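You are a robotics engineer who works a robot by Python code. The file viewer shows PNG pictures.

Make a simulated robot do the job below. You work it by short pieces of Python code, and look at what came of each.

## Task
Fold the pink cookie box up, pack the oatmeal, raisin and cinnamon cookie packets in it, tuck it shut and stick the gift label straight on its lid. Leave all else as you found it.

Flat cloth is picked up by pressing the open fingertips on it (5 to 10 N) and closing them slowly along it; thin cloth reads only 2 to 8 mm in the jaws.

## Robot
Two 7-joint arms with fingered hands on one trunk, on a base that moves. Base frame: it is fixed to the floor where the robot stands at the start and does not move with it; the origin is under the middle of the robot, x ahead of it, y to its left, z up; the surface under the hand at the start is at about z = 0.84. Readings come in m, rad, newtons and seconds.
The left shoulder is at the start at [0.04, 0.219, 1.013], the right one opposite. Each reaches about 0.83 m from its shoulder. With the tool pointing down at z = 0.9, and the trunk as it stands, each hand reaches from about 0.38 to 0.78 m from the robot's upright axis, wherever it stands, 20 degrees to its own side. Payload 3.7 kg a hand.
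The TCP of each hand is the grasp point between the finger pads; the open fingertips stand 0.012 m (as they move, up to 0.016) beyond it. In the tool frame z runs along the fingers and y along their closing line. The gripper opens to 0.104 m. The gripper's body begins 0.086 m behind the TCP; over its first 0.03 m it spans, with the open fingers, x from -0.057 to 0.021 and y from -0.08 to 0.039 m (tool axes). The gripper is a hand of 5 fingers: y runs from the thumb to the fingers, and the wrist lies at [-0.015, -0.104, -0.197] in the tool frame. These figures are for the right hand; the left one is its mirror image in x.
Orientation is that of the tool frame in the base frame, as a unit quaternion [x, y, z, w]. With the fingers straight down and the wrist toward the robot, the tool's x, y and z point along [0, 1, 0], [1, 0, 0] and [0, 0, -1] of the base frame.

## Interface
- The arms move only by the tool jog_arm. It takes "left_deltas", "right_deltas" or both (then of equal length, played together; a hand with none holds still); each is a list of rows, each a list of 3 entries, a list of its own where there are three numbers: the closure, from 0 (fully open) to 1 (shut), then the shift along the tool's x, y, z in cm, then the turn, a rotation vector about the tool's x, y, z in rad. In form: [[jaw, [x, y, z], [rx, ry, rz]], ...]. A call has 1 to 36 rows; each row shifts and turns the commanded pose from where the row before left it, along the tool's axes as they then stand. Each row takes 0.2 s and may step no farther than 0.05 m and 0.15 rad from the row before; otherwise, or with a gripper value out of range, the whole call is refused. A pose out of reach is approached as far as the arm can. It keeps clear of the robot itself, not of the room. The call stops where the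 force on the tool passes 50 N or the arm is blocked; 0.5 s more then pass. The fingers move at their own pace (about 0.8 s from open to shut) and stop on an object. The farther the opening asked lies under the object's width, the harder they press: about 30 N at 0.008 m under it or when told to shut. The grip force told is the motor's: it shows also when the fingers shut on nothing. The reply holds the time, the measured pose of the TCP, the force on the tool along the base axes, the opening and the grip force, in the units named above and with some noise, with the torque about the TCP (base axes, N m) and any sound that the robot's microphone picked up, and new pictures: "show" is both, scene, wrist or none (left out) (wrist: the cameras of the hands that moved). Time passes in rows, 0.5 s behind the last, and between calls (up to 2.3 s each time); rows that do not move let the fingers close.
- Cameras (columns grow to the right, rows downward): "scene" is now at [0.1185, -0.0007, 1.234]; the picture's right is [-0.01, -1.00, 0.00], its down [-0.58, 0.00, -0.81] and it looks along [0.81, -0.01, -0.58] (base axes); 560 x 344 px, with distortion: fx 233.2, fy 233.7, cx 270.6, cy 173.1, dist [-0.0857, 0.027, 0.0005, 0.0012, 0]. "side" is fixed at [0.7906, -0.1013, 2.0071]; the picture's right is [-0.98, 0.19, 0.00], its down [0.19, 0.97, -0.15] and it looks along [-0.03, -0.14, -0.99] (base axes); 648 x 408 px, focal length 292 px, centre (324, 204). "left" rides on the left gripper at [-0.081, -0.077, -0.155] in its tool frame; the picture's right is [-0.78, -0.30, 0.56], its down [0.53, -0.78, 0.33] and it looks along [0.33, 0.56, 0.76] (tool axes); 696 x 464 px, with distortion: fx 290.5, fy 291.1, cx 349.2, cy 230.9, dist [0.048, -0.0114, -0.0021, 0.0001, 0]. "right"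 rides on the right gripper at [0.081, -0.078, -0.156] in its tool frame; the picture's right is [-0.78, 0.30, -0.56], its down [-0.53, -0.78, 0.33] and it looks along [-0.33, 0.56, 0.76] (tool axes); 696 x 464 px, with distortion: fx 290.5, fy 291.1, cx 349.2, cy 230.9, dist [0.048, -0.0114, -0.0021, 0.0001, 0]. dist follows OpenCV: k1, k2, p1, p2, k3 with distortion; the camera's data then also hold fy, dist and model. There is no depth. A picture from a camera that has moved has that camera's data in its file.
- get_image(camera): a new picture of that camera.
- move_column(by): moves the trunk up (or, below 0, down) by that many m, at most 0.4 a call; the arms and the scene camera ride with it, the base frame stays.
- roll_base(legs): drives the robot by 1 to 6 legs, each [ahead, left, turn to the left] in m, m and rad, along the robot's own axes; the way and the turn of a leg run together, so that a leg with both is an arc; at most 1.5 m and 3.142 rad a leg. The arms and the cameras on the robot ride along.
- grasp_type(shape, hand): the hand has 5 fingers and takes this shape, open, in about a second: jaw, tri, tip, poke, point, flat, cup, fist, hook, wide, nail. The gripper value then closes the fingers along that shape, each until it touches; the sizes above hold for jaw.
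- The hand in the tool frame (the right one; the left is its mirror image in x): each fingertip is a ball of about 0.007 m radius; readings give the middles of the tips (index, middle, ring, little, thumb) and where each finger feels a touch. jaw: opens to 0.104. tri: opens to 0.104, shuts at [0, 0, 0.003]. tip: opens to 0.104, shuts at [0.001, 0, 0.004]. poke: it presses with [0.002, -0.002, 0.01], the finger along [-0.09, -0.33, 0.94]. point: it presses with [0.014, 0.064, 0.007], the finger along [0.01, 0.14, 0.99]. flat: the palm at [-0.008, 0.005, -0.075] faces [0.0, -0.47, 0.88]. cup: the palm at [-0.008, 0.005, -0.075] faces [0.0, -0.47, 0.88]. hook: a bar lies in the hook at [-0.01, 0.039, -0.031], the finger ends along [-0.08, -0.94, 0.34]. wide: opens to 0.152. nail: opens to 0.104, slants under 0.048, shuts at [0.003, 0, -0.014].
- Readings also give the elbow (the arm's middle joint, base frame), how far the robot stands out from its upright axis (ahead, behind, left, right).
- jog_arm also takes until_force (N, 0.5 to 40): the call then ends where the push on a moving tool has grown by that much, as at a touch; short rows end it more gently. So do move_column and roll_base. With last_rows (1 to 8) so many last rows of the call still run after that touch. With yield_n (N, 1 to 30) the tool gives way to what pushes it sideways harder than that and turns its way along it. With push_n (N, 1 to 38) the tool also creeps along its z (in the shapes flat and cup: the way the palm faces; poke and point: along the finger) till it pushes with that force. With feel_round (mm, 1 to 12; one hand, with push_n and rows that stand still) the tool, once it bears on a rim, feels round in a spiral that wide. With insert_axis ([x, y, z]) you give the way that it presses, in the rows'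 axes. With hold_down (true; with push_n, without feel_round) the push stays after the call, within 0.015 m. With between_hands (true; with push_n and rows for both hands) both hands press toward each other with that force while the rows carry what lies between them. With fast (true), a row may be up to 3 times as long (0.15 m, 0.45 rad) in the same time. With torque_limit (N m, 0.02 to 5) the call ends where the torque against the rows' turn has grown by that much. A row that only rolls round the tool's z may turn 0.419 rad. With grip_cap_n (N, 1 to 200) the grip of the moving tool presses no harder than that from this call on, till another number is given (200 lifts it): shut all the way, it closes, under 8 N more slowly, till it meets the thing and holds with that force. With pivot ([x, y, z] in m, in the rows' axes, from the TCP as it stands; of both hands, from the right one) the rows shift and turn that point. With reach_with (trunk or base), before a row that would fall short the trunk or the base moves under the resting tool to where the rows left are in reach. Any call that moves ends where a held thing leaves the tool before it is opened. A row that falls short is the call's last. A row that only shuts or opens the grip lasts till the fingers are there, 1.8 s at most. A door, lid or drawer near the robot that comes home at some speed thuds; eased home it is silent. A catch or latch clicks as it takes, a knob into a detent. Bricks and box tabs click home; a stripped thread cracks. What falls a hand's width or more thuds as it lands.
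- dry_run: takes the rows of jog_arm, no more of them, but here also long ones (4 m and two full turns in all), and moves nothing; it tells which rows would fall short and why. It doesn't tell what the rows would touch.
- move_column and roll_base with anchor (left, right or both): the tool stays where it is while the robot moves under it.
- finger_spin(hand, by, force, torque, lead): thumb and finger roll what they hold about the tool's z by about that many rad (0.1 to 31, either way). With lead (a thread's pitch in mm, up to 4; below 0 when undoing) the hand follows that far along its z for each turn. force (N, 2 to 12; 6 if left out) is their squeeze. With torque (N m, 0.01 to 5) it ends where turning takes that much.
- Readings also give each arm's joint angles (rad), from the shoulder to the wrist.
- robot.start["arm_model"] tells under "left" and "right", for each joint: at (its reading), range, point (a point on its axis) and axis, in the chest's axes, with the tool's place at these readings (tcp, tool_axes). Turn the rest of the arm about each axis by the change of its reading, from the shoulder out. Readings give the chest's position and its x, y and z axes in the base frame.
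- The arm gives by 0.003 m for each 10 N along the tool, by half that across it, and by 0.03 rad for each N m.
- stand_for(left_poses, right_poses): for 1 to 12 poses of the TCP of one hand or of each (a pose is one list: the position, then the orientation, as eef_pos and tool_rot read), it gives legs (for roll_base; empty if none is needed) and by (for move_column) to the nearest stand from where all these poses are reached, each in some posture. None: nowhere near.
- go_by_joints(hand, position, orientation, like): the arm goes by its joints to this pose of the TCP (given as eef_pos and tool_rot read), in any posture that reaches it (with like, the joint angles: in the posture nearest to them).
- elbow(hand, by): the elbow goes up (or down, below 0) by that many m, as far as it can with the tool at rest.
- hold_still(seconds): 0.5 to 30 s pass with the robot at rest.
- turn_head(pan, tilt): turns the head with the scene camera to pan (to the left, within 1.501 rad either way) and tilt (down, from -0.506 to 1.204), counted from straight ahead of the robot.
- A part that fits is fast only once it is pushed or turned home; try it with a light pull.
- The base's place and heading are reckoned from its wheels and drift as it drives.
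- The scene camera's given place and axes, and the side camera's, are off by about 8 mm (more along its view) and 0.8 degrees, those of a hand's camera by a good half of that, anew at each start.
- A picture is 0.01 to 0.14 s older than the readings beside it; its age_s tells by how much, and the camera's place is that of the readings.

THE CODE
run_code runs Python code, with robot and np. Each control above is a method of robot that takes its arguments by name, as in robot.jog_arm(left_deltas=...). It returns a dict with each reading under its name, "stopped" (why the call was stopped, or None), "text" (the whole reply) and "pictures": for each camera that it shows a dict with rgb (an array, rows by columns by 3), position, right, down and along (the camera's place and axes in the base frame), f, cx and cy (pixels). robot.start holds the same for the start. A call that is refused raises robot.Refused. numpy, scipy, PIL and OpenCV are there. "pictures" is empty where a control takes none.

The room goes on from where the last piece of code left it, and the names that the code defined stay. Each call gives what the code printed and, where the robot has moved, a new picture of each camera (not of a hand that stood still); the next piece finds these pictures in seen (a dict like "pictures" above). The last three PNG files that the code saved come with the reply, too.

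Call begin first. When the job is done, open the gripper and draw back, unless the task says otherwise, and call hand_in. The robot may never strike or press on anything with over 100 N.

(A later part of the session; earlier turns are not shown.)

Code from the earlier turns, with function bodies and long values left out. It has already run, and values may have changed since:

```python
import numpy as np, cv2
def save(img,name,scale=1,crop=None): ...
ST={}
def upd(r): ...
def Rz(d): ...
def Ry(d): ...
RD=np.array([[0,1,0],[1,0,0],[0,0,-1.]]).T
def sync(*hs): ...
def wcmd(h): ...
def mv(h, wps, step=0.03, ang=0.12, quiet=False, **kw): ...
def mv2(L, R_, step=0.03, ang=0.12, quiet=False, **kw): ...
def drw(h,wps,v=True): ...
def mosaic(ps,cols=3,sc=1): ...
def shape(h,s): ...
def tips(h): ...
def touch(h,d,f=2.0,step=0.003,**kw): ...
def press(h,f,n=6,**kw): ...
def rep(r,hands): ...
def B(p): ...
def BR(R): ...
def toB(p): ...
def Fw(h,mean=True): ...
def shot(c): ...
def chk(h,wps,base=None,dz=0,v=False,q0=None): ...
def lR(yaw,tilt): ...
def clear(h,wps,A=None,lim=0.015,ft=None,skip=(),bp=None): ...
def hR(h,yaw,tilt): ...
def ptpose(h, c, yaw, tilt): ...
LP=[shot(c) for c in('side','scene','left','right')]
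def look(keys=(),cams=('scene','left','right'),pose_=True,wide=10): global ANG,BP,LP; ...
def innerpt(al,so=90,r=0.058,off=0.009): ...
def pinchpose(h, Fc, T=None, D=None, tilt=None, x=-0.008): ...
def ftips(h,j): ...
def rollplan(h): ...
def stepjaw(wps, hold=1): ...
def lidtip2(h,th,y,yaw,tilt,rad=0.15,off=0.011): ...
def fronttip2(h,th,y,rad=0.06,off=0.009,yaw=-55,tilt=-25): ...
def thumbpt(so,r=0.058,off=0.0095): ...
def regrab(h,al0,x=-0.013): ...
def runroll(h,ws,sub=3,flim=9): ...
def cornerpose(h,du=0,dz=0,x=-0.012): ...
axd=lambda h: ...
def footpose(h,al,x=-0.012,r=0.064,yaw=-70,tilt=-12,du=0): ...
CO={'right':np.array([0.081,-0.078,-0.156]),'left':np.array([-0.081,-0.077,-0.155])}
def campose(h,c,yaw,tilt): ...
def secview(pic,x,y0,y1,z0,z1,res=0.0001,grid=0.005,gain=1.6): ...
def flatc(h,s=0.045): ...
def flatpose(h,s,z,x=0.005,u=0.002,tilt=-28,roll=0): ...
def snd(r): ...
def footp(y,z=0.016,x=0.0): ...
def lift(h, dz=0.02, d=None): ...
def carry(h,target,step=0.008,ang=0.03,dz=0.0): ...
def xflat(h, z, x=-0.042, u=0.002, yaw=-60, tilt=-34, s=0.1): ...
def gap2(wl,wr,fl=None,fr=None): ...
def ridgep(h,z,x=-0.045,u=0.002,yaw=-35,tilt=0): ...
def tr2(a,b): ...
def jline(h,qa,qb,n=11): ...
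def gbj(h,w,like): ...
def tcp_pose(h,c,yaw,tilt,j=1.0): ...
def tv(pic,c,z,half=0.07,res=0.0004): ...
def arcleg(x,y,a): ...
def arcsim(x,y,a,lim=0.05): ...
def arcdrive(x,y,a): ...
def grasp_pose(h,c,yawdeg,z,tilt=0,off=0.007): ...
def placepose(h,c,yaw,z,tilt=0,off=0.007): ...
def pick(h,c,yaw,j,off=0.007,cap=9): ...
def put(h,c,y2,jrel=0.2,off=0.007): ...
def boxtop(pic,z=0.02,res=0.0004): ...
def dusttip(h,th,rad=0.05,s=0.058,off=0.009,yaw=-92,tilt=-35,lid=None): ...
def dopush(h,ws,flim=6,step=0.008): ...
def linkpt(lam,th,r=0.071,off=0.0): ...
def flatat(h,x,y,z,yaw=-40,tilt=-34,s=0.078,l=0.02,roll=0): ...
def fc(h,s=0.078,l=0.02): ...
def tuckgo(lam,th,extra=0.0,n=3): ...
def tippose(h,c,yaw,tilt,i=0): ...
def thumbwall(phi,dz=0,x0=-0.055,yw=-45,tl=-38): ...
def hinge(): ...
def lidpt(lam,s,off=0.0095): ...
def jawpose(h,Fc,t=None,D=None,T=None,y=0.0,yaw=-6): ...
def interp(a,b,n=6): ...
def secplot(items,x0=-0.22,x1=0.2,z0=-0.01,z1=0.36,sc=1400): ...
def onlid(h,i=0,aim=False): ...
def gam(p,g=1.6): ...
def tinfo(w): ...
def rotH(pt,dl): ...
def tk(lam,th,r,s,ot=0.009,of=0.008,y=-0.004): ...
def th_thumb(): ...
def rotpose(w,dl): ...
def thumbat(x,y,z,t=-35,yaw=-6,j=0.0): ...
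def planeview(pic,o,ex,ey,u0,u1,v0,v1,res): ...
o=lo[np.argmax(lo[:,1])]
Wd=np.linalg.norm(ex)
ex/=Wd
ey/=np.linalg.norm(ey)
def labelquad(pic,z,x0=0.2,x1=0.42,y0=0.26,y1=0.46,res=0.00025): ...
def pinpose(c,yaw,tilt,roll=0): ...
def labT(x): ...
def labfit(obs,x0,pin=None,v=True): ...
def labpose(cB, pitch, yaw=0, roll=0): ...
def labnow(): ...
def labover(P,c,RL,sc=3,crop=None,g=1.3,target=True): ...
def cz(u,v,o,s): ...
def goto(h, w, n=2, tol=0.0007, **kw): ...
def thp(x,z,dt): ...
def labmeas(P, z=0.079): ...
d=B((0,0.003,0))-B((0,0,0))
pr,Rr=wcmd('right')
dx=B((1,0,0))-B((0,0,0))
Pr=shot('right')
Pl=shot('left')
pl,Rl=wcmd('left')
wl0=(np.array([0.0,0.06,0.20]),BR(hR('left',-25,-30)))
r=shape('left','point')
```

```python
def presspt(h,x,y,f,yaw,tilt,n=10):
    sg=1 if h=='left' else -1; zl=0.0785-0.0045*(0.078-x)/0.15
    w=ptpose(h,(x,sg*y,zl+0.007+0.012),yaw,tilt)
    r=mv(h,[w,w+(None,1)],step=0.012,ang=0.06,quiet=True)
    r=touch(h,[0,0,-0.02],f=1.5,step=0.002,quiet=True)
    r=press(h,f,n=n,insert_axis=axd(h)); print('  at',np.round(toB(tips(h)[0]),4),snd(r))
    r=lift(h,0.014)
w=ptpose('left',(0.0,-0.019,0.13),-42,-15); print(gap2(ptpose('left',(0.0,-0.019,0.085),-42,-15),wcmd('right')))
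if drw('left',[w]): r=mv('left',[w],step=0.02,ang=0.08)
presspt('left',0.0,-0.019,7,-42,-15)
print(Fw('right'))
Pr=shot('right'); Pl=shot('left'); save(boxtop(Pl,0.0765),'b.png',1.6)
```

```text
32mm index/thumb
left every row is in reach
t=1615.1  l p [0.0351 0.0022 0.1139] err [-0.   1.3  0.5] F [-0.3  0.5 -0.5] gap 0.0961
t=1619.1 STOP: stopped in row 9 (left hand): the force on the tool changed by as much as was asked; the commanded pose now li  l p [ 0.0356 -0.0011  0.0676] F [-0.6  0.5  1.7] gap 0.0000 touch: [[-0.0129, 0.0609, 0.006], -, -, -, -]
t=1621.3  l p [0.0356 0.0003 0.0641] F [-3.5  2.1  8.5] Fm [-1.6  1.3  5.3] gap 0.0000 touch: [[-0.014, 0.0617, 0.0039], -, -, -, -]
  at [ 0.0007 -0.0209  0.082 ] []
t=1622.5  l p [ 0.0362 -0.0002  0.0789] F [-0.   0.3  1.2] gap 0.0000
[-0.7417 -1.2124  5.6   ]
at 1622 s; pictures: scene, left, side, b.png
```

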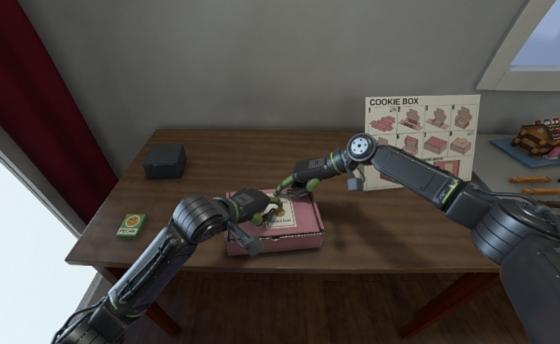

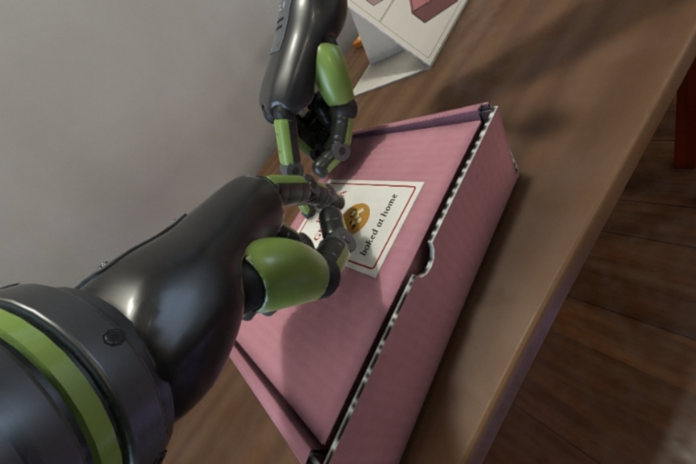

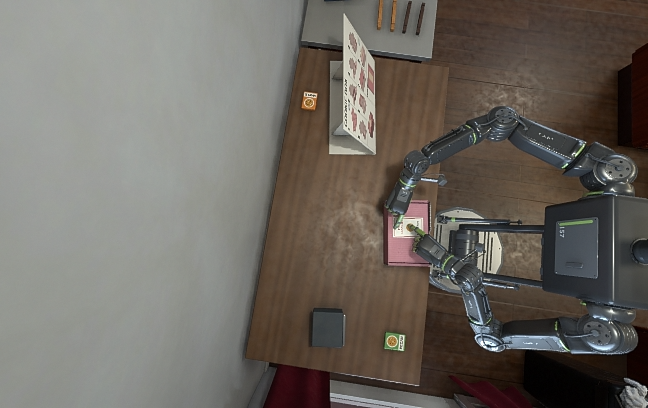

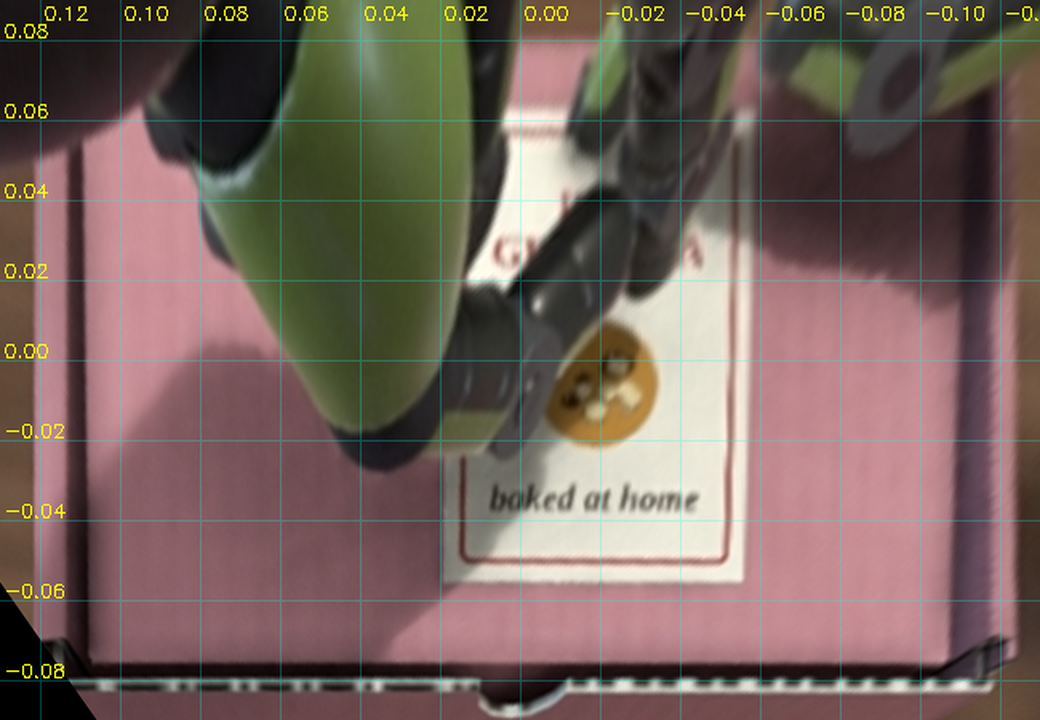

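```python
for (x,y) in [(-0.040,-0.043),(-0.040,-0.019),(-0.040,0.005),(0.0,0.005)]:
    presspt('left',x,y,6,-45,-15,n=8)
pl,Rl=wcmd('left'); wl1=(np.array([0.02,0.17,0.19]),BR(hR('left',-50,-20)))
r=mv('left',[(pl+[0,0,0.03],Rl),wl1],step=0.02,ang=0.08)
r=lift('right',0.014)
for (x,y) in [(0.043,0.005),(0.043,-0.043),(0.0,-0.043)]:
    presspt('right',x,y,6,-72,-10,n=8)
pr,Rr=wcmd('right'); r=mv('right',[(pr+[0.0,-0.02,0.05],Rr)],step=0.015)
Pr=shot('right'); Pl=shot('left'); save(boxtop(Pl,0.0765),'a.png',1.6); save(boxtop(Pr,0.0765),'b.png',1.6)
```

```text
t=1626.0 STOP: stopped in row 8 (left hand): the force on the tool changed by as much as was asked; the commanded pose now li  l p [ 0.001  -0.0274  0.0663] F [-0.8  0.7  0.4] gap 0.0000 touch: [[-0.0128, 0.0626, 0.0062], -, -, -, -]
t=1628.0  l p [ 0.0003 -0.0278  0.0634] F [-0.4  0.4  6.7] Fm [-0.5  0.5  4.2] gap 0.0000 touch: [[-0.0137, 0.0623, 0.0049], -, -, -, -]
  at [-0.0404 -0.0466  0.0808] []
t=1629.2  l p [ 0.0001 -0.0259  0.077 ] F [-0.8 -0.3 -0.2] gap 0.0000
t=1632.6 STOP: stopped in row 8 (left hand): the force on the tool changed by as much as was asked; the commanded pose now li  l p [-0.0028 -0.0022  0.0664] F [ 1.  -0.1  0.7] gap 0.0000 touch: [[-0.0141, 0.0617, 0.0054], -, -, -, -]
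t=1634.4  l p [-0.0027 -0.003   0.0639] F [-1.6  0.1  5.3] Fm [-0.7  0.1  4.3] gap 0.0000 touch: [[-0.0143, 0.0621, 0.0053], -, -, -, -]
  at [-0.0403 -0.0206  0.0821] []
t=1635.7  l p [-0.0027 -0.0039  0.0754] F [-0.4  1.  -0.6] gap 0.0959
t=1638.9 STOP: stopped in row 9 (left hand): the force on the tool changed by as much as was asked; the commanded pose now li  l p [-0.004   0.0227  0.0661] F [-0.3 -0.   0.2] gap 0.0959 touch: [[-0.0139, 0.0617, 0.0046], -, -, -, -]
t=1641.0  l p [-0.0049  0.0241  0.0634] F [-2.1  0.3  5.6] Fm [-0.2  0.3  4.4] gap 0.0001 touch: [[-0.014, 0.0635, 0.0046], -, -, -, -]
  at [-0.0386  0.0054  0.0811] []
t=1642.3  l p [-0.0051  0.0227  0.0778] F [-0.5 -0.4  0.4] gap 0.0001
t=1645.5 STOP: stopped in row 7 (left hand): the force on the tool changed by as much as was asked; the commanded pose now li  l p [0.0343 0.0288 0.0675] F [-0.2  0.3  1.4] gap 0.0001 touch: [[-0.0141, 0.0618, 0.0056], -, -, -, -]
t=1647.4  l p [0.0367 0.0289 0.0653] F [-0.9  0.7  5.7] Fm [-0.8  0.7  4. ] gap 0.0001 touch: [[-0.0137, 0.0617, 0.004], -, -, -, -]
  at [0.004  0.0053 0.0832] []
t=1648.5  l p [0.038  0.0282 0.0768] F [1.3 0.  0.4] gap 0.0958
t=1651.3  l p [0.0174 0.1708 0.192 ] err [-2.6  0.8  2. ] F [-0.3  0.1  0.7] gap 0.0958
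t=1652.5  r p [ 0.1273 -0.0997  0.0849] F [0.4 0.8 0.5] gap 0.0958
t=1656.1 STOP: stopped in row 9 (right hand): the force on the tool changed by as much as was asked; the commanded pose now l  r p [ 0.1177 -0.0771  0.0744] F [ 0.6 -0.4 -0.5] gap 0.0960 touch: [[0.0139, 0.0615, 0.0051], -, -, -, -]
t=1658.2  r p [ 0.1203 -0.077   0.0726] F [-0.6 -2.5  7.4] Fm [ 0.1 -1.2  4.4] gap 0.0000 touch: [[0.0149, 0.0631, 0.0031], -, -, -, -]
  at [0.0464 0.0061 0.0843] []
t=1659.4  r p [ 0.1192 -0.0763  0.0877] F [ 0.6 -0.8  0. ] gap 0.0960
t=1663.1 STOP: stopped in row 8 (right hand): the force on the tool changed by as much as was asked; the commanded pose now l  r p [ 0.1226 -0.1257  0.0736] F [-0.3 -0.2  1.6] gap 0.0000 touch: [[0.0135, 0.0626, 0.0058], -, -, -, -]
t=1665.1  r p [ 0.1229 -0.1243  0.0696] F [-0.7 -0.9  5.5] Fm [-0.3 -0.9  4.2] gap 0.0959 touch: [[0.0142, 0.0628, 0.0036], -, -, -, -]
  at [ 0.0429 -0.0397  0.083 ] []
t=1666.2  r p [ 0.1221 -0.1256  0.0845] F [-0.2  0.3  0. ] gap 0.0959
t=1669.7 STOP: stopped in row 8 (right hand): the force on the tool changed by as much as was asked; the commanded pose now l  r p [ 0.0803 -0.1322  0.0723] F [ 0.1 -0.6 -0.3] gap 0.0000 touch: [[0.0133, 0.0621, 0.007], -, -, -, -]
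t=1671.7  r p [ 0.0802 -0.1312  0.0699] F [-1.2 -1.5  6.8] Fm [-0.1 -1.   4.3] gap 0.0000 touch: [[0.0145, 0.0628, 0.003], -, -, -, -]
  at [ 0.0001 -0.0424  0.0816] []
t=1672.9  r p [ 0.0818 -0.1323  0.0837] F [-0.7  0.5 -0.9] gap 0.0959
t=1674.1  r p [ 0.0795 -0.1483  0.1344] err [-2.2  4.   0.7] F [ 0.1 -1.1 -0.4] gap 0.0000
at 1674 s; pictures: scene, right, left, side, a.png, b.png
```

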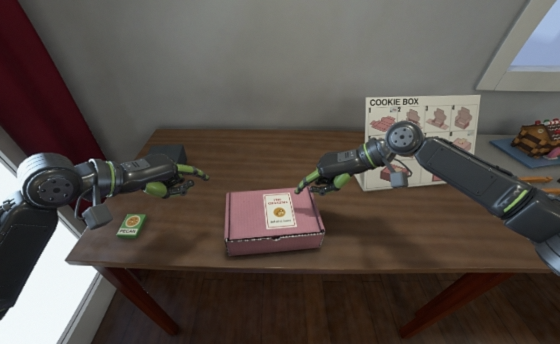

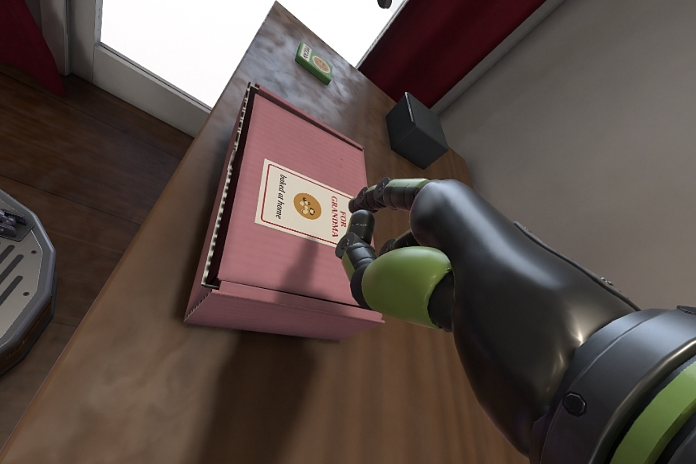

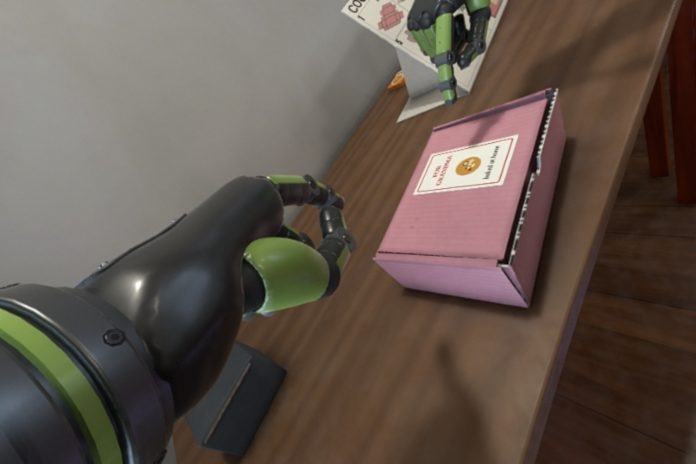

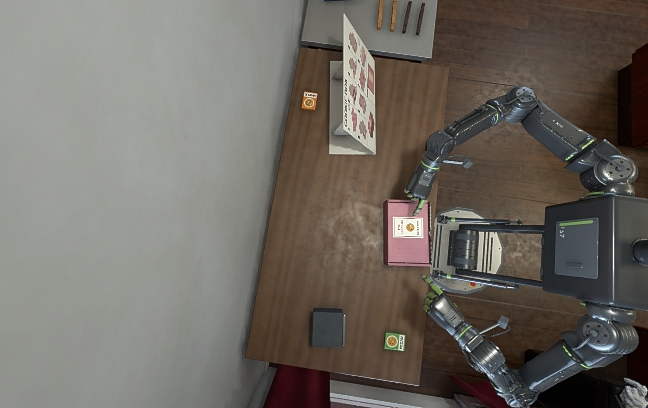

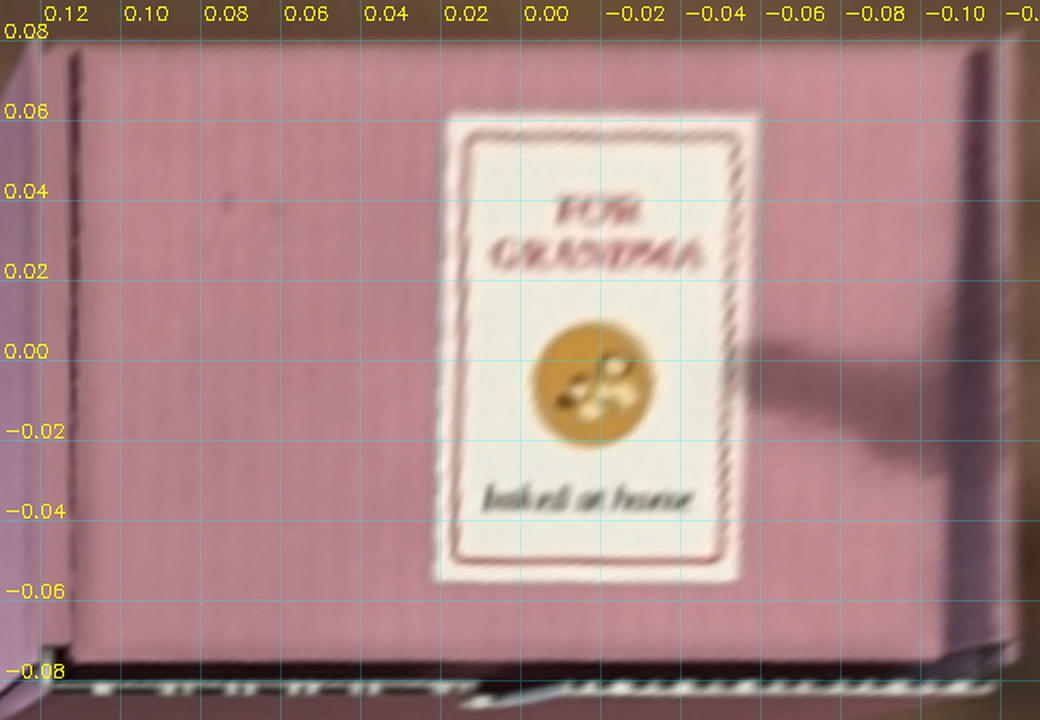

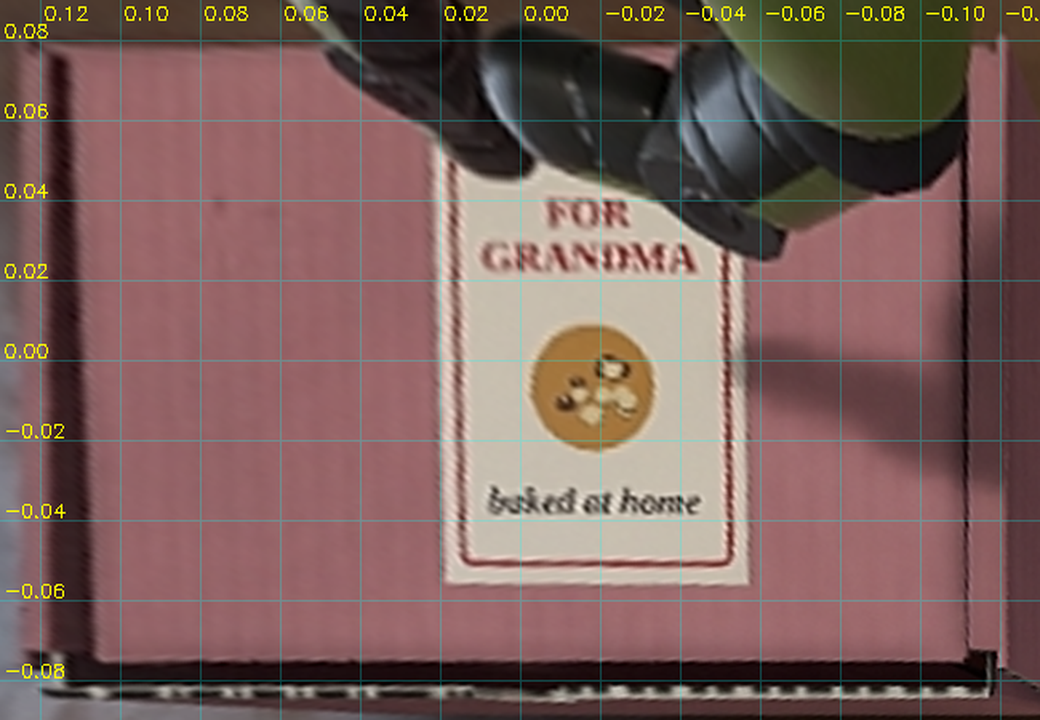

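```python
def labrel(P,z=0.0765):
    # label centre and the lid's small mark and edges, all in the box frame of this picture
    im=boxtop(P,z); return im
Pl0=shot('left')
w=ptpose('right',(0.003,0.019,0.095),-72,-10)
r=mv('right',[w,w+(None,1)],step=0.012,quiet=True)
r=touch('right',[0,0,-0.02],f=1.5,step=0.002,quiet=True)
r=press('right',2.5,n=6,insert_axis=axd('right')); t0=toB(tips('right')[0])
pr,Rr=wcmd('right'); d=B((-0.005,0,0))-B((0,0,0))
r=mv('right',[(pr+d,Rr,None,6),(pr+d,Rr,None,2)],push_n=2.5,insert_axis=axd('right')); print(t0,toB(tips('right')[0]),snd(r))
r=lift('right',0.014)
pr,Rr=wcmd('right'); r=mv('right',[(pr+[0.0,-0.06,0.05],Rr)],step=0.015)
Pl1=shot('left')
save(np.vstack([boxtop(Pl0,0.0765),boxtop(Pl1,0.0765)]),'a.png',1.4)
```

```text
t=1678.0 STOP: stopped in row 9 (right hand): the force on the tool changed by as much as was asked; the commanded pose now l  r p [ 0.0785 -0.1062  0.0724] F [-0.6  0.8  1.4] gap 0.0000 touch: [[0.0134, 0.0618, 0.0064], -, -, -, -]
t=1679.8  r p [ 0.0785 -0.1073  0.0717] F [-0.2  0.7  2.5] Fm [-0.  -0.1  1.9] gap 0.0000 touch: [[0.0144, 0.0629, 0.0052], -, -, -, -]
t=1681.5  r p [ 0.0742 -0.1063  0.0733] F [ 1.7 -0.   2.9] Fm [1.4 0.2 3.1] gap 0.0961 touch: [[0.0136, 0.062, 0.0049], -, -, -, -]
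[ 0.0013 -0.0174  0.0833] [-0.0032 -0.0174  0.0836] []
t=1682.6  r p [ 0.0745 -0.108   0.0863] F [0.2 0.9 0.1] gap 0.0961
t=1684.4  r p [ 0.0733 -0.1646  0.1371] err [-1.2  3.3  0.8] F [-0.6  0.1 -0.1] gap 0.0961
at 1684 s; pictures: scene, right, side, a.png
```

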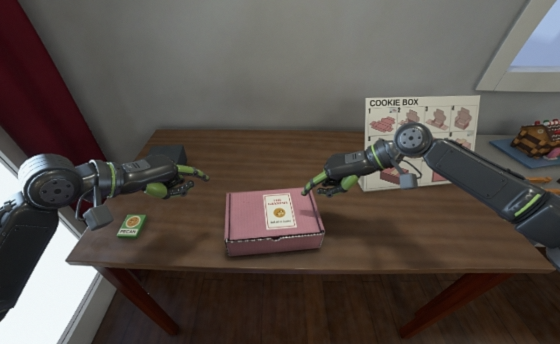

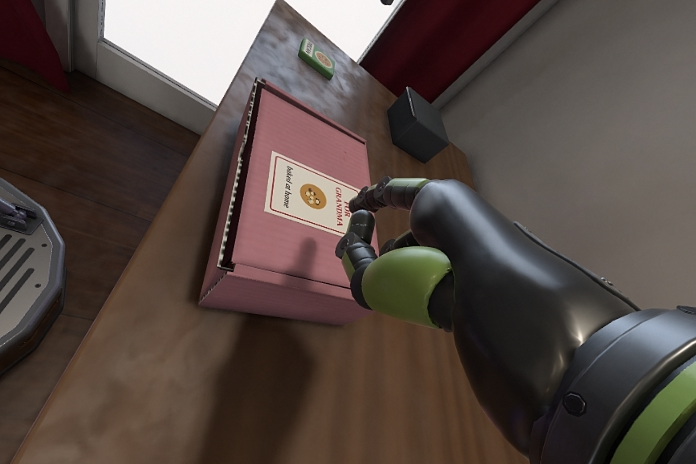

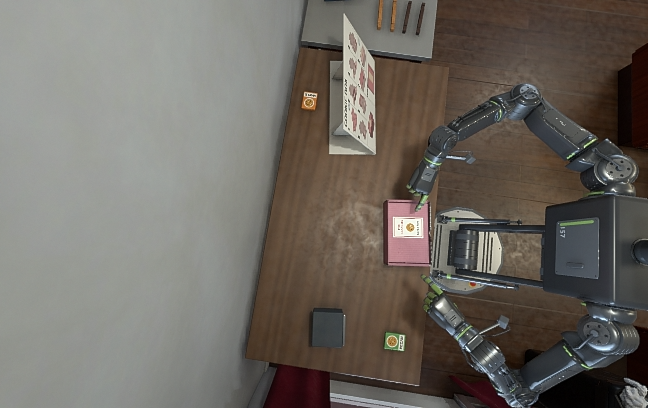

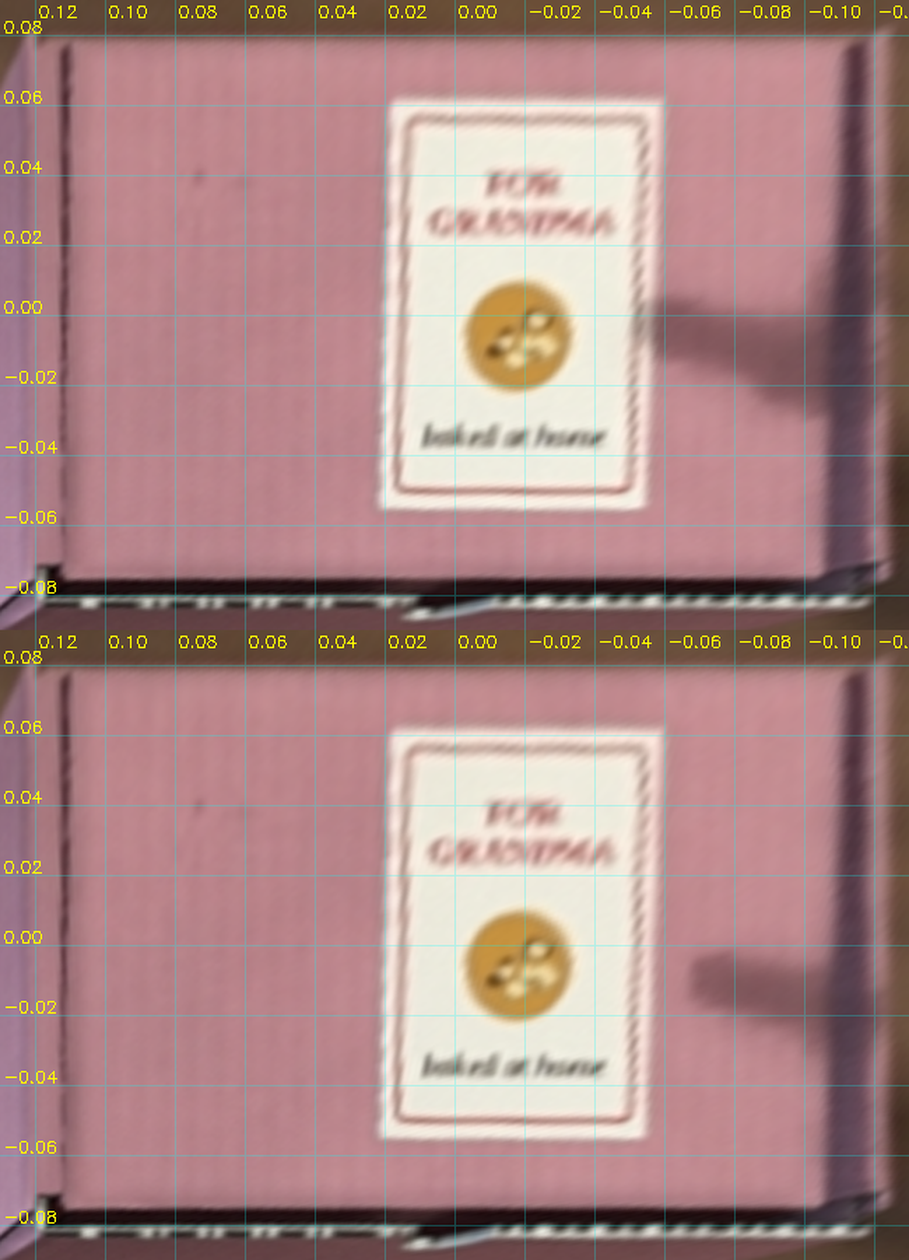

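```python
sync()
wlE=(np.array([-0.03,0.25,0.27]),lR(-40,-22)); wrE=(np.array([-0.02,-0.29,0.27]),hR('right',-40,-22))
pr,Rr=wcmd('right'); wr1=(pr+[-0.01,-0.03,0.07],Rr)
print(chk('left',interp(wcmd('left'),wlE,4)),chk('right',[wr1]+interp(wr1,wrE,4)))
clear('left',interp(wcmd('left'),wlE,4),lim=0.05); clear('right',interp(wr1,wrE,4),lim=0.05)
if drw('right',[wr1,wrE]): r=mv('right',[wr1,wrE],step=0.02,ang=0.08)
if drw('left',[wlE]): r=mv('left',[wlE],step=0.02,ang=0.08)
r=shape('left','jaw'); r=shape('right','jaw'); sync()
r=upd(robot.hold_still(seconds=10)); rep(r,('left','right')); print(snd(r))
look(keys=('back','lid','front','sL','sR'),wide=5)
S1=shot('side'); S0=robot.start['pictures']['side']['rgb']
save(np.hstack([S0[0:408,230:480],S1['rgb'][0:408,230:480]]),'a.png',2.4)
save(gam(LP[0],1.2),'b.png',4,(110,90,500,290))
save(mosaic([gam(LP[1],1.2),gam(LP[2],1.2)],2),'c.png')
```

```text
0.35(j4) 0.32(j4) 0.30(j4) 0.30(j4) 0.72(j6) 0.69(j6) 0.68(j4) 0.47(j4) 0.30(j4)
l clear: ok
r clear: ok
right every row is in reach
t=1687.4  r p [-0.0202 -0.2944  0.2727] err [-0.2 -4.4  2.7] F [1.  0.2 0. ] gap 0.0961
left every row is in reach
t=1689.4  l p [-0.031   0.2512  0.2698] err [-1.   1.2 -0.2] F [0.2 0.3 0.6] gap 0.0958
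t=1701.4  l p [-0.0307  0.2511  0.2698] err [0.  0.  0.1] F [-0.5 -0.5  0. ] Fm [ 0.  -0.1 -0. ] gap 0.1039  r p [-0.0202 -0.2931  0.2732] err [0.  0.  0.1] F [-0.2 -0.1  0.1] Fm [ 0.1 -0.1 -0. ] gap 0.0962
[]
efit [ 0.0741 -0.026   6.9275] {'back': '89.7±0.1', 'lid': '93.7±0.2', 'front': '86.9±0.1', 'sL': '88.4±0.2', 'sR': '87.1±0.2'} n 1538 med 0.40
at 1704 s; pictures: scene, right, left, side, a.png, b.png, c.png
```

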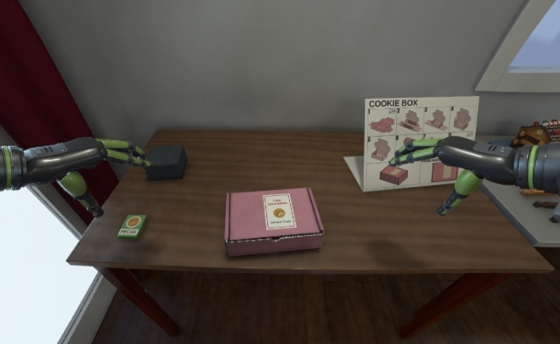

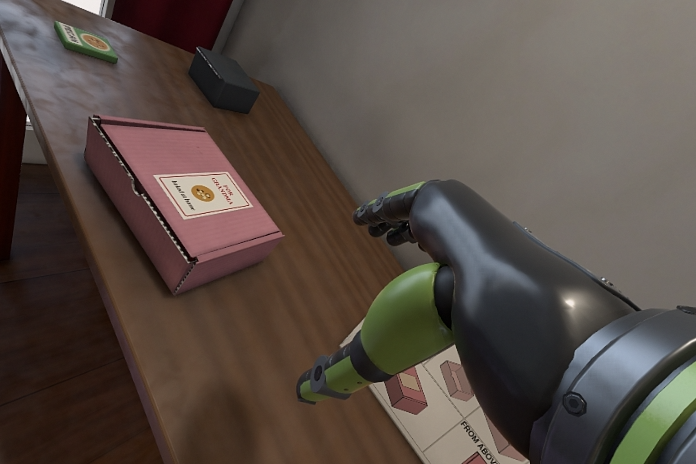

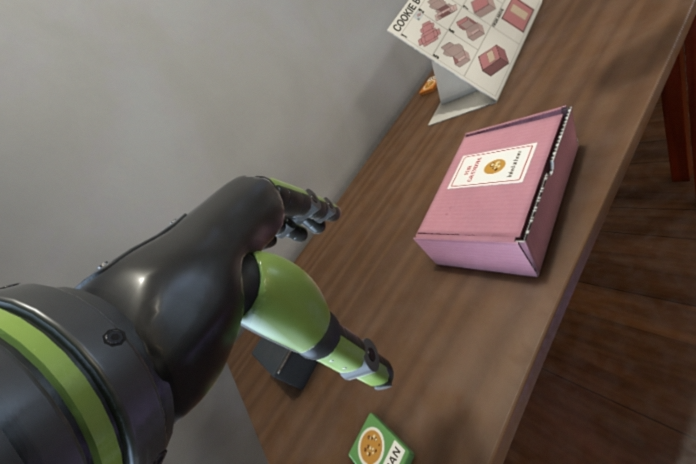

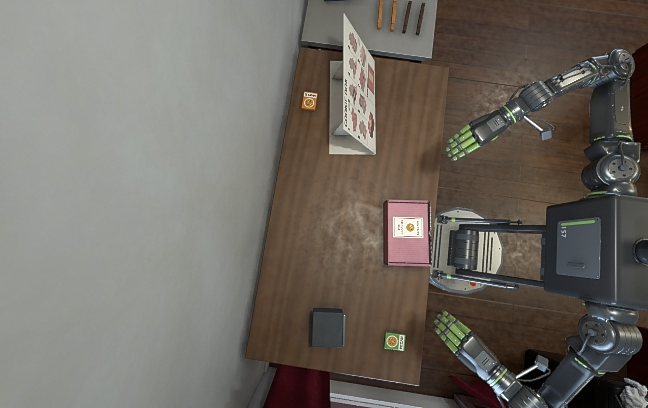

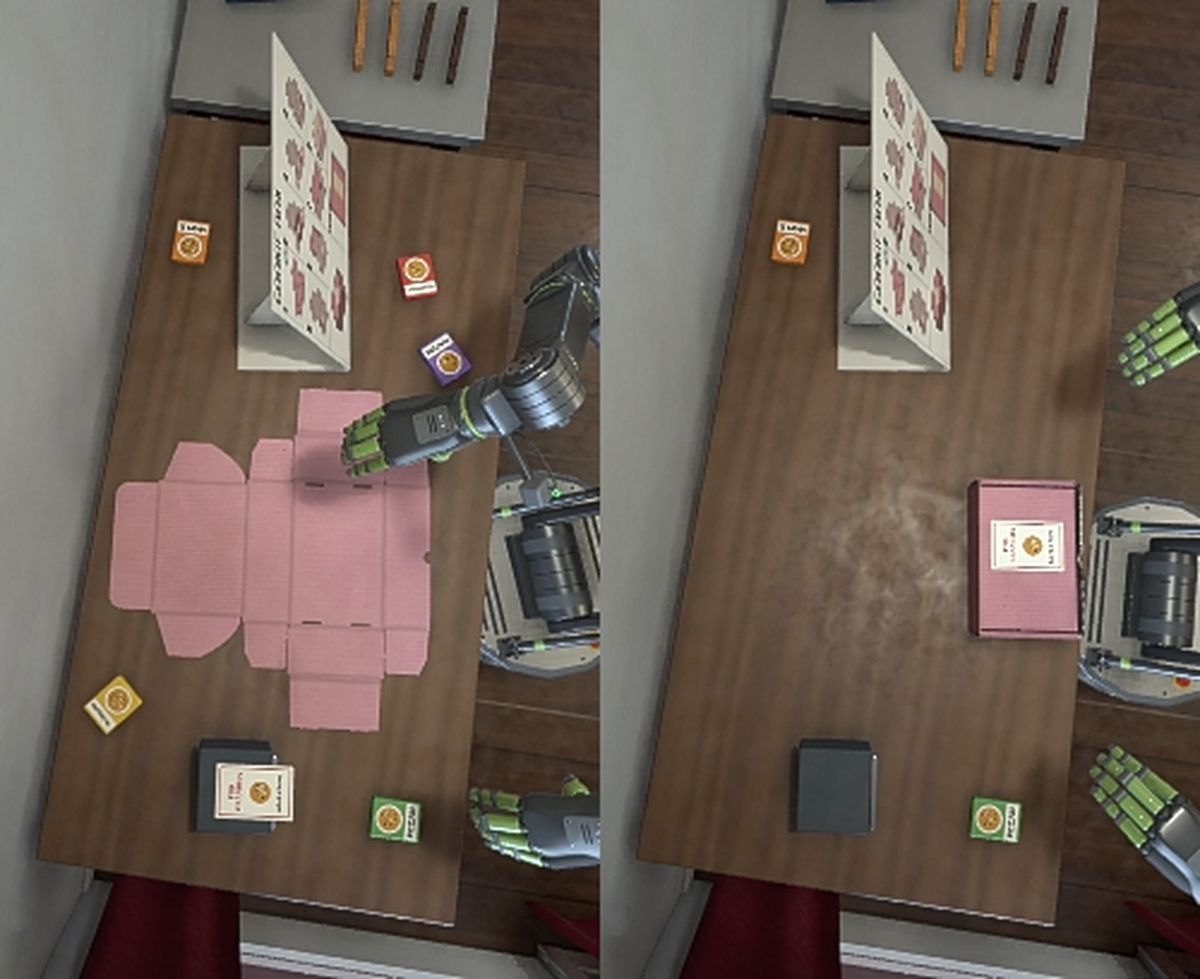

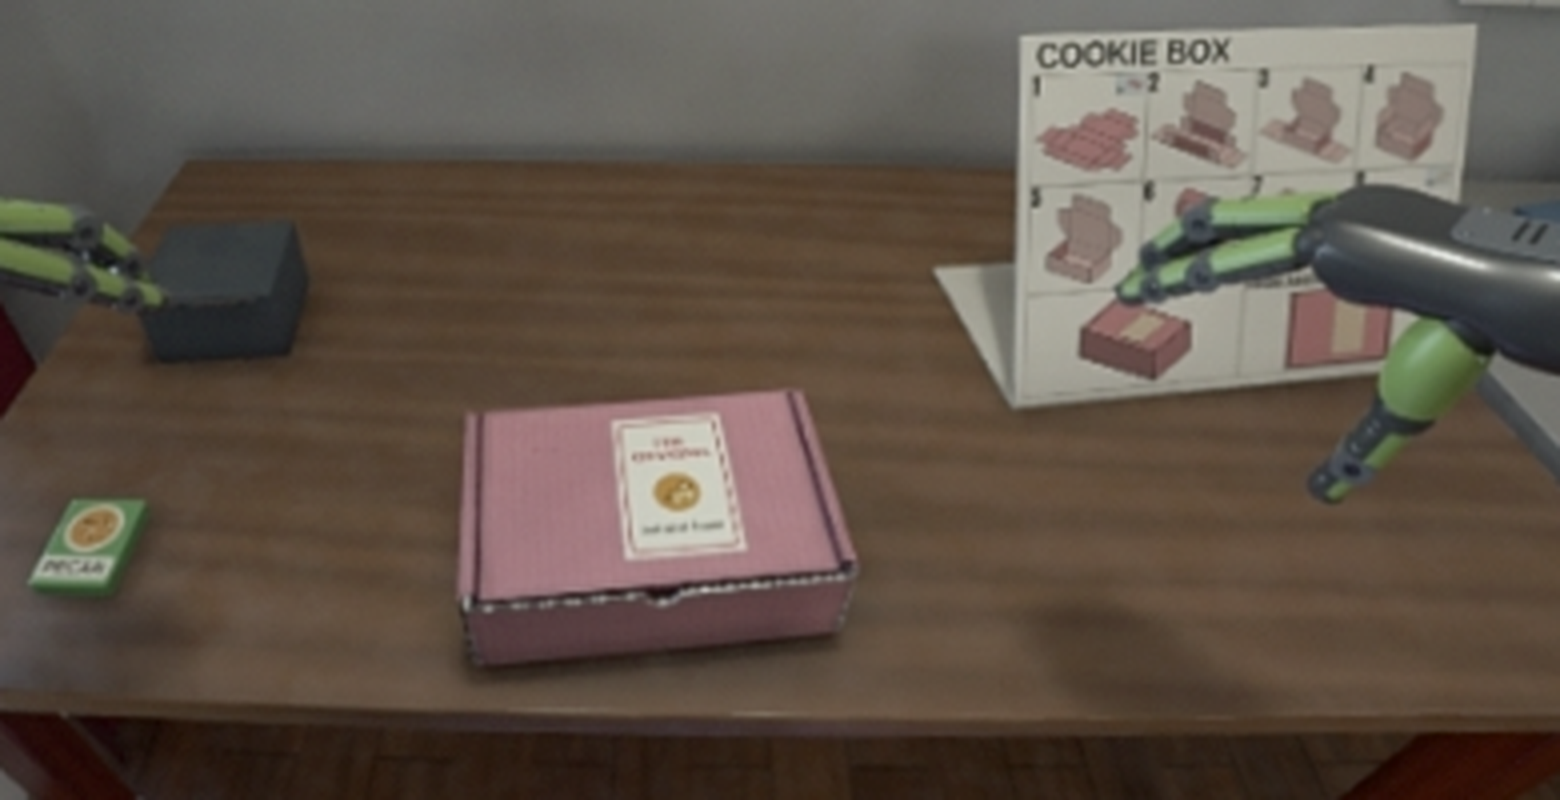

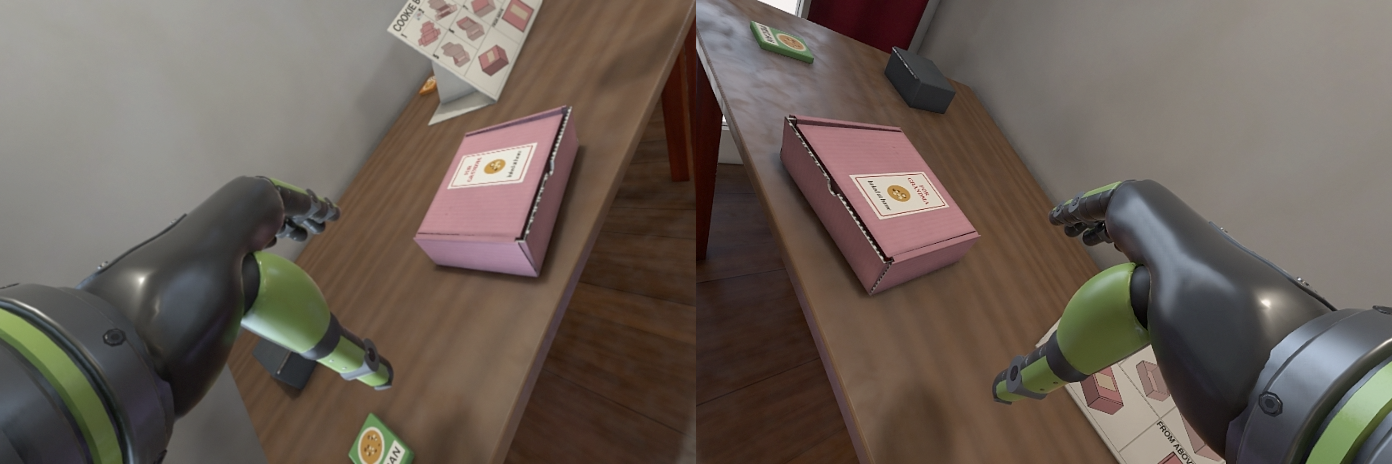

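```python
wc=(np.array([0.17,-0.53,0.27]),Rz(-35)@Ry(-38)@RD)
print(np.round(wcmd('right')[1],2), np.round(hR('right',35,-38),2), np.round(wc[1],2))
path=interp(wcmd('right'),wc,6); print(chk('right',path,v=True)); clear('right',path,lim=0.12)
print(wc[0]+wc[1]@CO['right'], wc[1]@np.array([-0.33,0.56,0.76]))
print(drw('right',[wc]))
```

```text
[[-0.64  0.71  0.29]
 [ 0.77  0.6   0.24]
 [-0.    0.38 -0.93]] [[ 0.57  0.65  0.5 ]
 [ 0.82 -0.45 -0.35]
 [ 0.    0.62 -0.79]] [[ 0.57  0.65  0.5 ]
 [ 0.82 -0.45 -0.35]
 [ 0.    0.62 -0.79]]
[ 1.24  1.6  -1.04  2.21  1.81 -0.71 -0.13] elbow [-0.39 -0.57  0.37] wrist [-0.14 -0.41  0.42]
[ 1.17  1.62 -1.    2.18  1.46 -0.63  0.21] elbow [-0.39 -0.57  0.37] wrist [-0.14 -0.43  0.41]
[ 1.1   1.59 -0.98  2.14  1.04 -0.66  0.63] elbow [-0.38 -0.57  0.36] wrist [-0.13 -0.43  0.4 ]
[ 1.06  1.49 -0.95  2.05  0.69 -0.81  0.94] elbow [-0.36 -0.56  0.35] wrist [-0.1  -0.43  0.38]
[ 1.04  1.35 -0.92  1.92  0.44 -1.    1.12] elbow [-0.32 -0.55  0.33] wrist [-0.06 -0.43  0.37]
[ 1.05  1.17 -0.89  1.71  0.23 -1.16  1.2 ] elbow [-0.27 -0.53  0.3 ] wrist [-0.01 -0.43  0.36]
0.31(j4) 0.33(j4) 0.38(j4) 0.46(j4) 0.59(j4) 0.80(j4)
r clear: ok
[ 0.0874 -0.3733  0.3449] [ 0.5555 -0.7918 -0.2541]
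right every row is in reach
True
at 1706 s; pictures: scene, side
```

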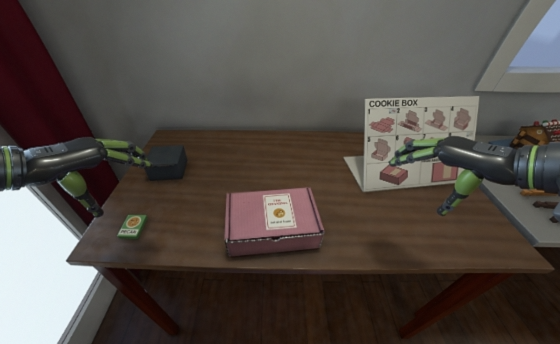

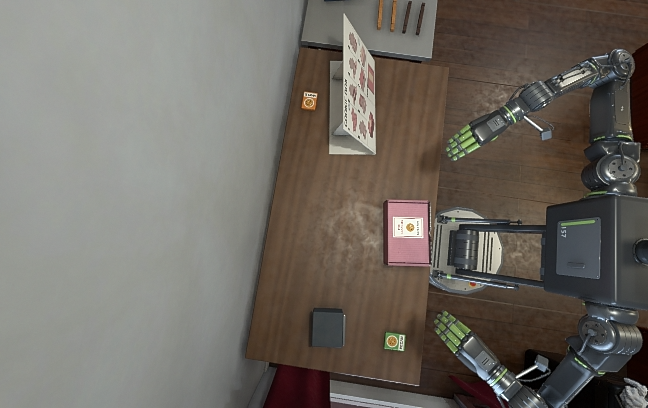

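```python
wc=(np.array([0.17,-0.53,0.22]),Rz(-14)@Ry(-30)@RD)
path=interp(wcmd('right'),wc,6); print(chk('right',path)); clear('right',path,lim=0.12)
if drw('right',[wc]): r=mv('right',[wc],step=0.025,ang=0.09)
PC=shot('right')
save(planeview(dict(PC,rgb=gam(PC,1.3)),o,ex,ey,-0.01,Wd+0.01,-0.01,0.32,0.00032),'a.png')
```

```text
0.31(j4) 0.39(j4) 0.49(j4) 0.60(j4) 0.75(j4) 0.93(j4)
r clear: ok
right every row is in reach
t=1712.2  r p [ 0.1716 -0.5293  0.2169] err [ 1.6  0.7 -3.1] F [ 0.4  0.4 -0.2] gap 0.0962
at 1713 s; pictures: scene, right, side, a.png
```

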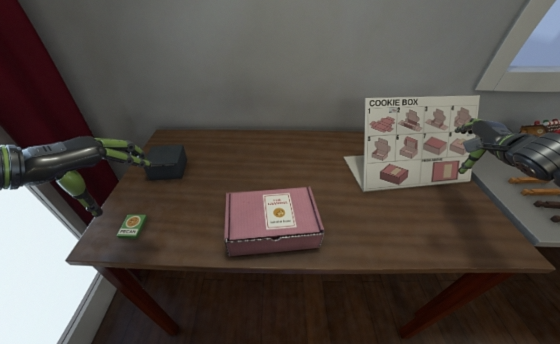

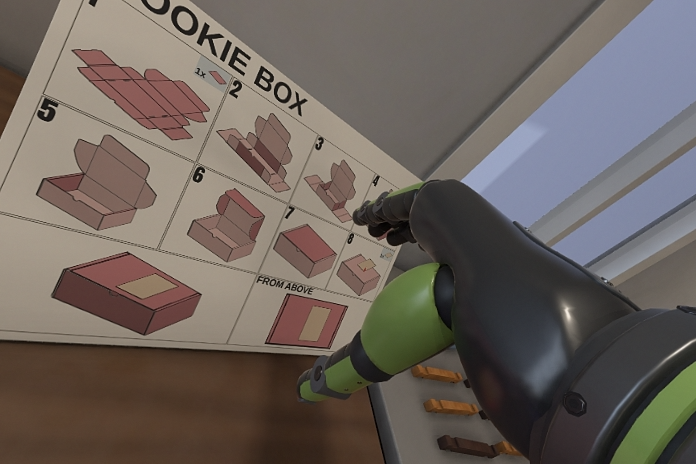

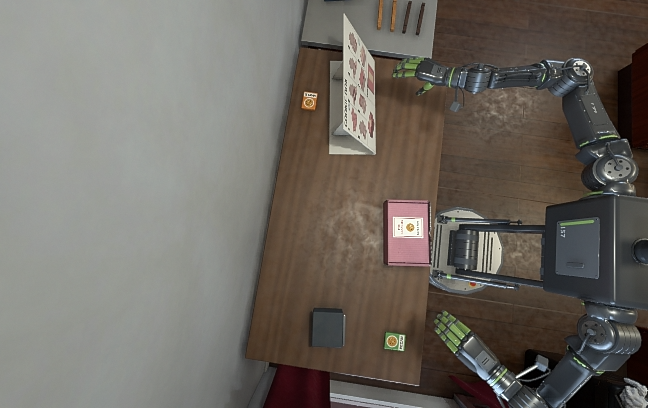

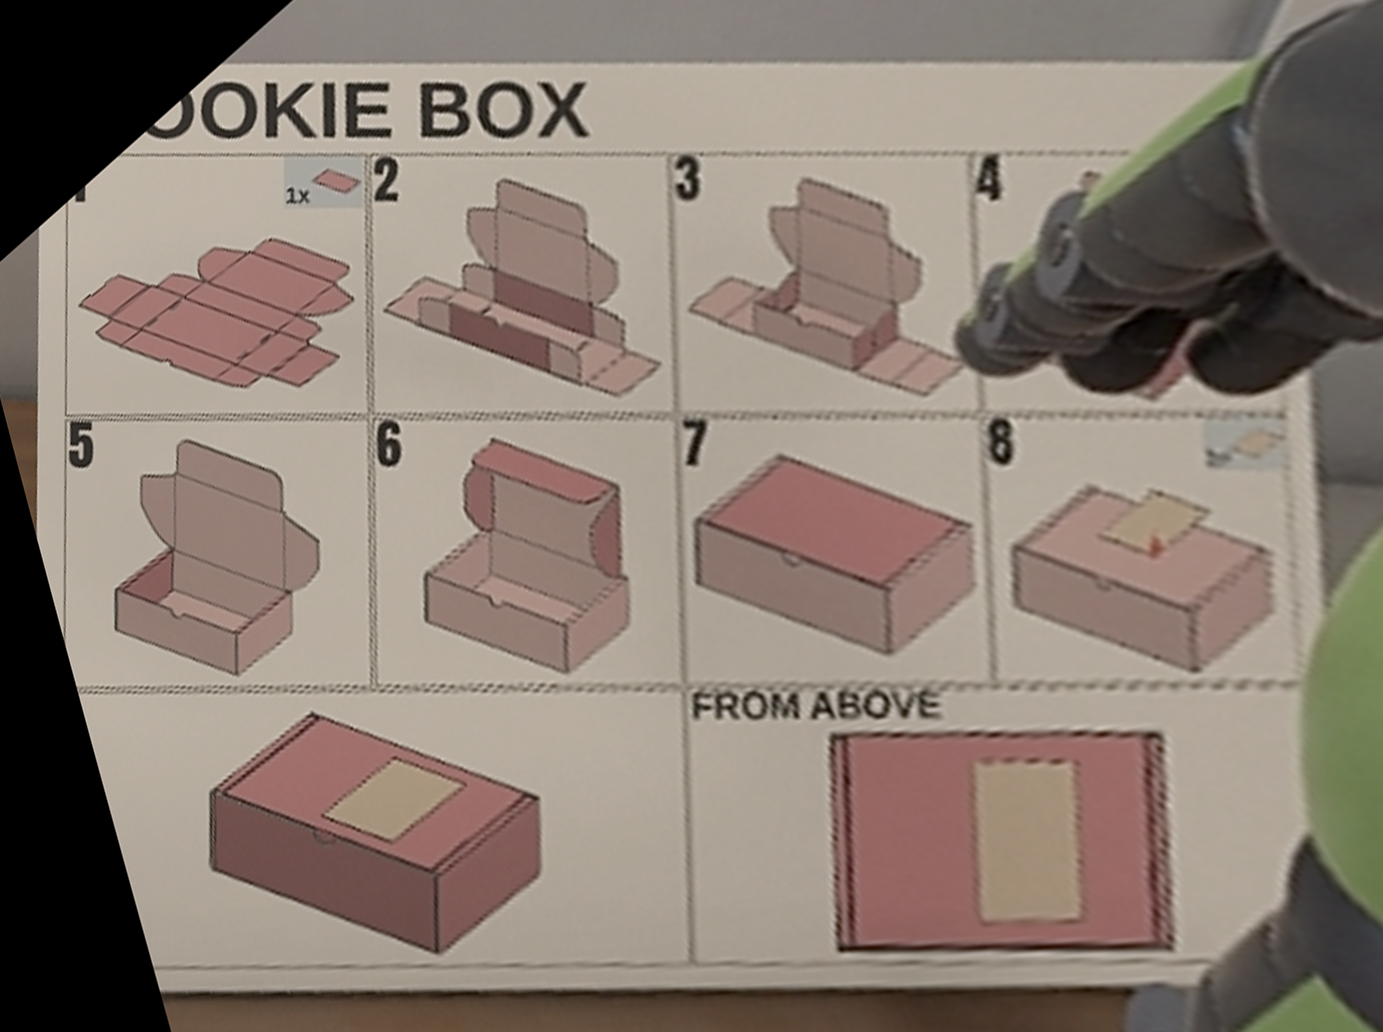

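```python
wrE2=(np.array([-0.04,-0.36,0.27]),hR('right',-25,-25))
path=interp(wcmd('right'),wrE2,6); print(chk('right',path)); clear('right',path,lim=0.1)
if drw('right',[wrE2]): r=mv('right',[wrE2],step=0.025,ang=0.09)
r=upd(robot.hold_still(seconds=3)); rep(r,('left','right')); print(snd(r))
Pr,Pl,Ps=shot('right'),shot('left'),shot('scene')
save(np.vstack([boxtop(Pl,0.0765),boxtop(Ps,0.0765)]),'a.png',1.3)
```

```text
0.92(j4) 0.74(j4) 0.58(j4) 0.44(j4) 0.33(j4) 0.22(j4)
r clear: ok
right every row is in reach
t=1717.8  r p [-0.038  -0.3593  0.2679] err [ 2.   0.7 -2.1] F [ 0.5 -0.3  0.5] gap 0.0962
t=1721.0  l p [-0.032   0.2511  0.2698] err [-1.3 -0.   0.1] F [-0.8 -0.5 -0.3] Fm [-0.3  0.   0. ] gap 0.1039  r p [-0.0377 -0.3594  0.2678] err [ 2.3  0.6 -2.2] F [-0.5  1.1 -0.7] Fm [ 0.1 -0.1  0. ] gap 0.0962
[]
at 1722 s; pictures: scene, right, side, a.png
```

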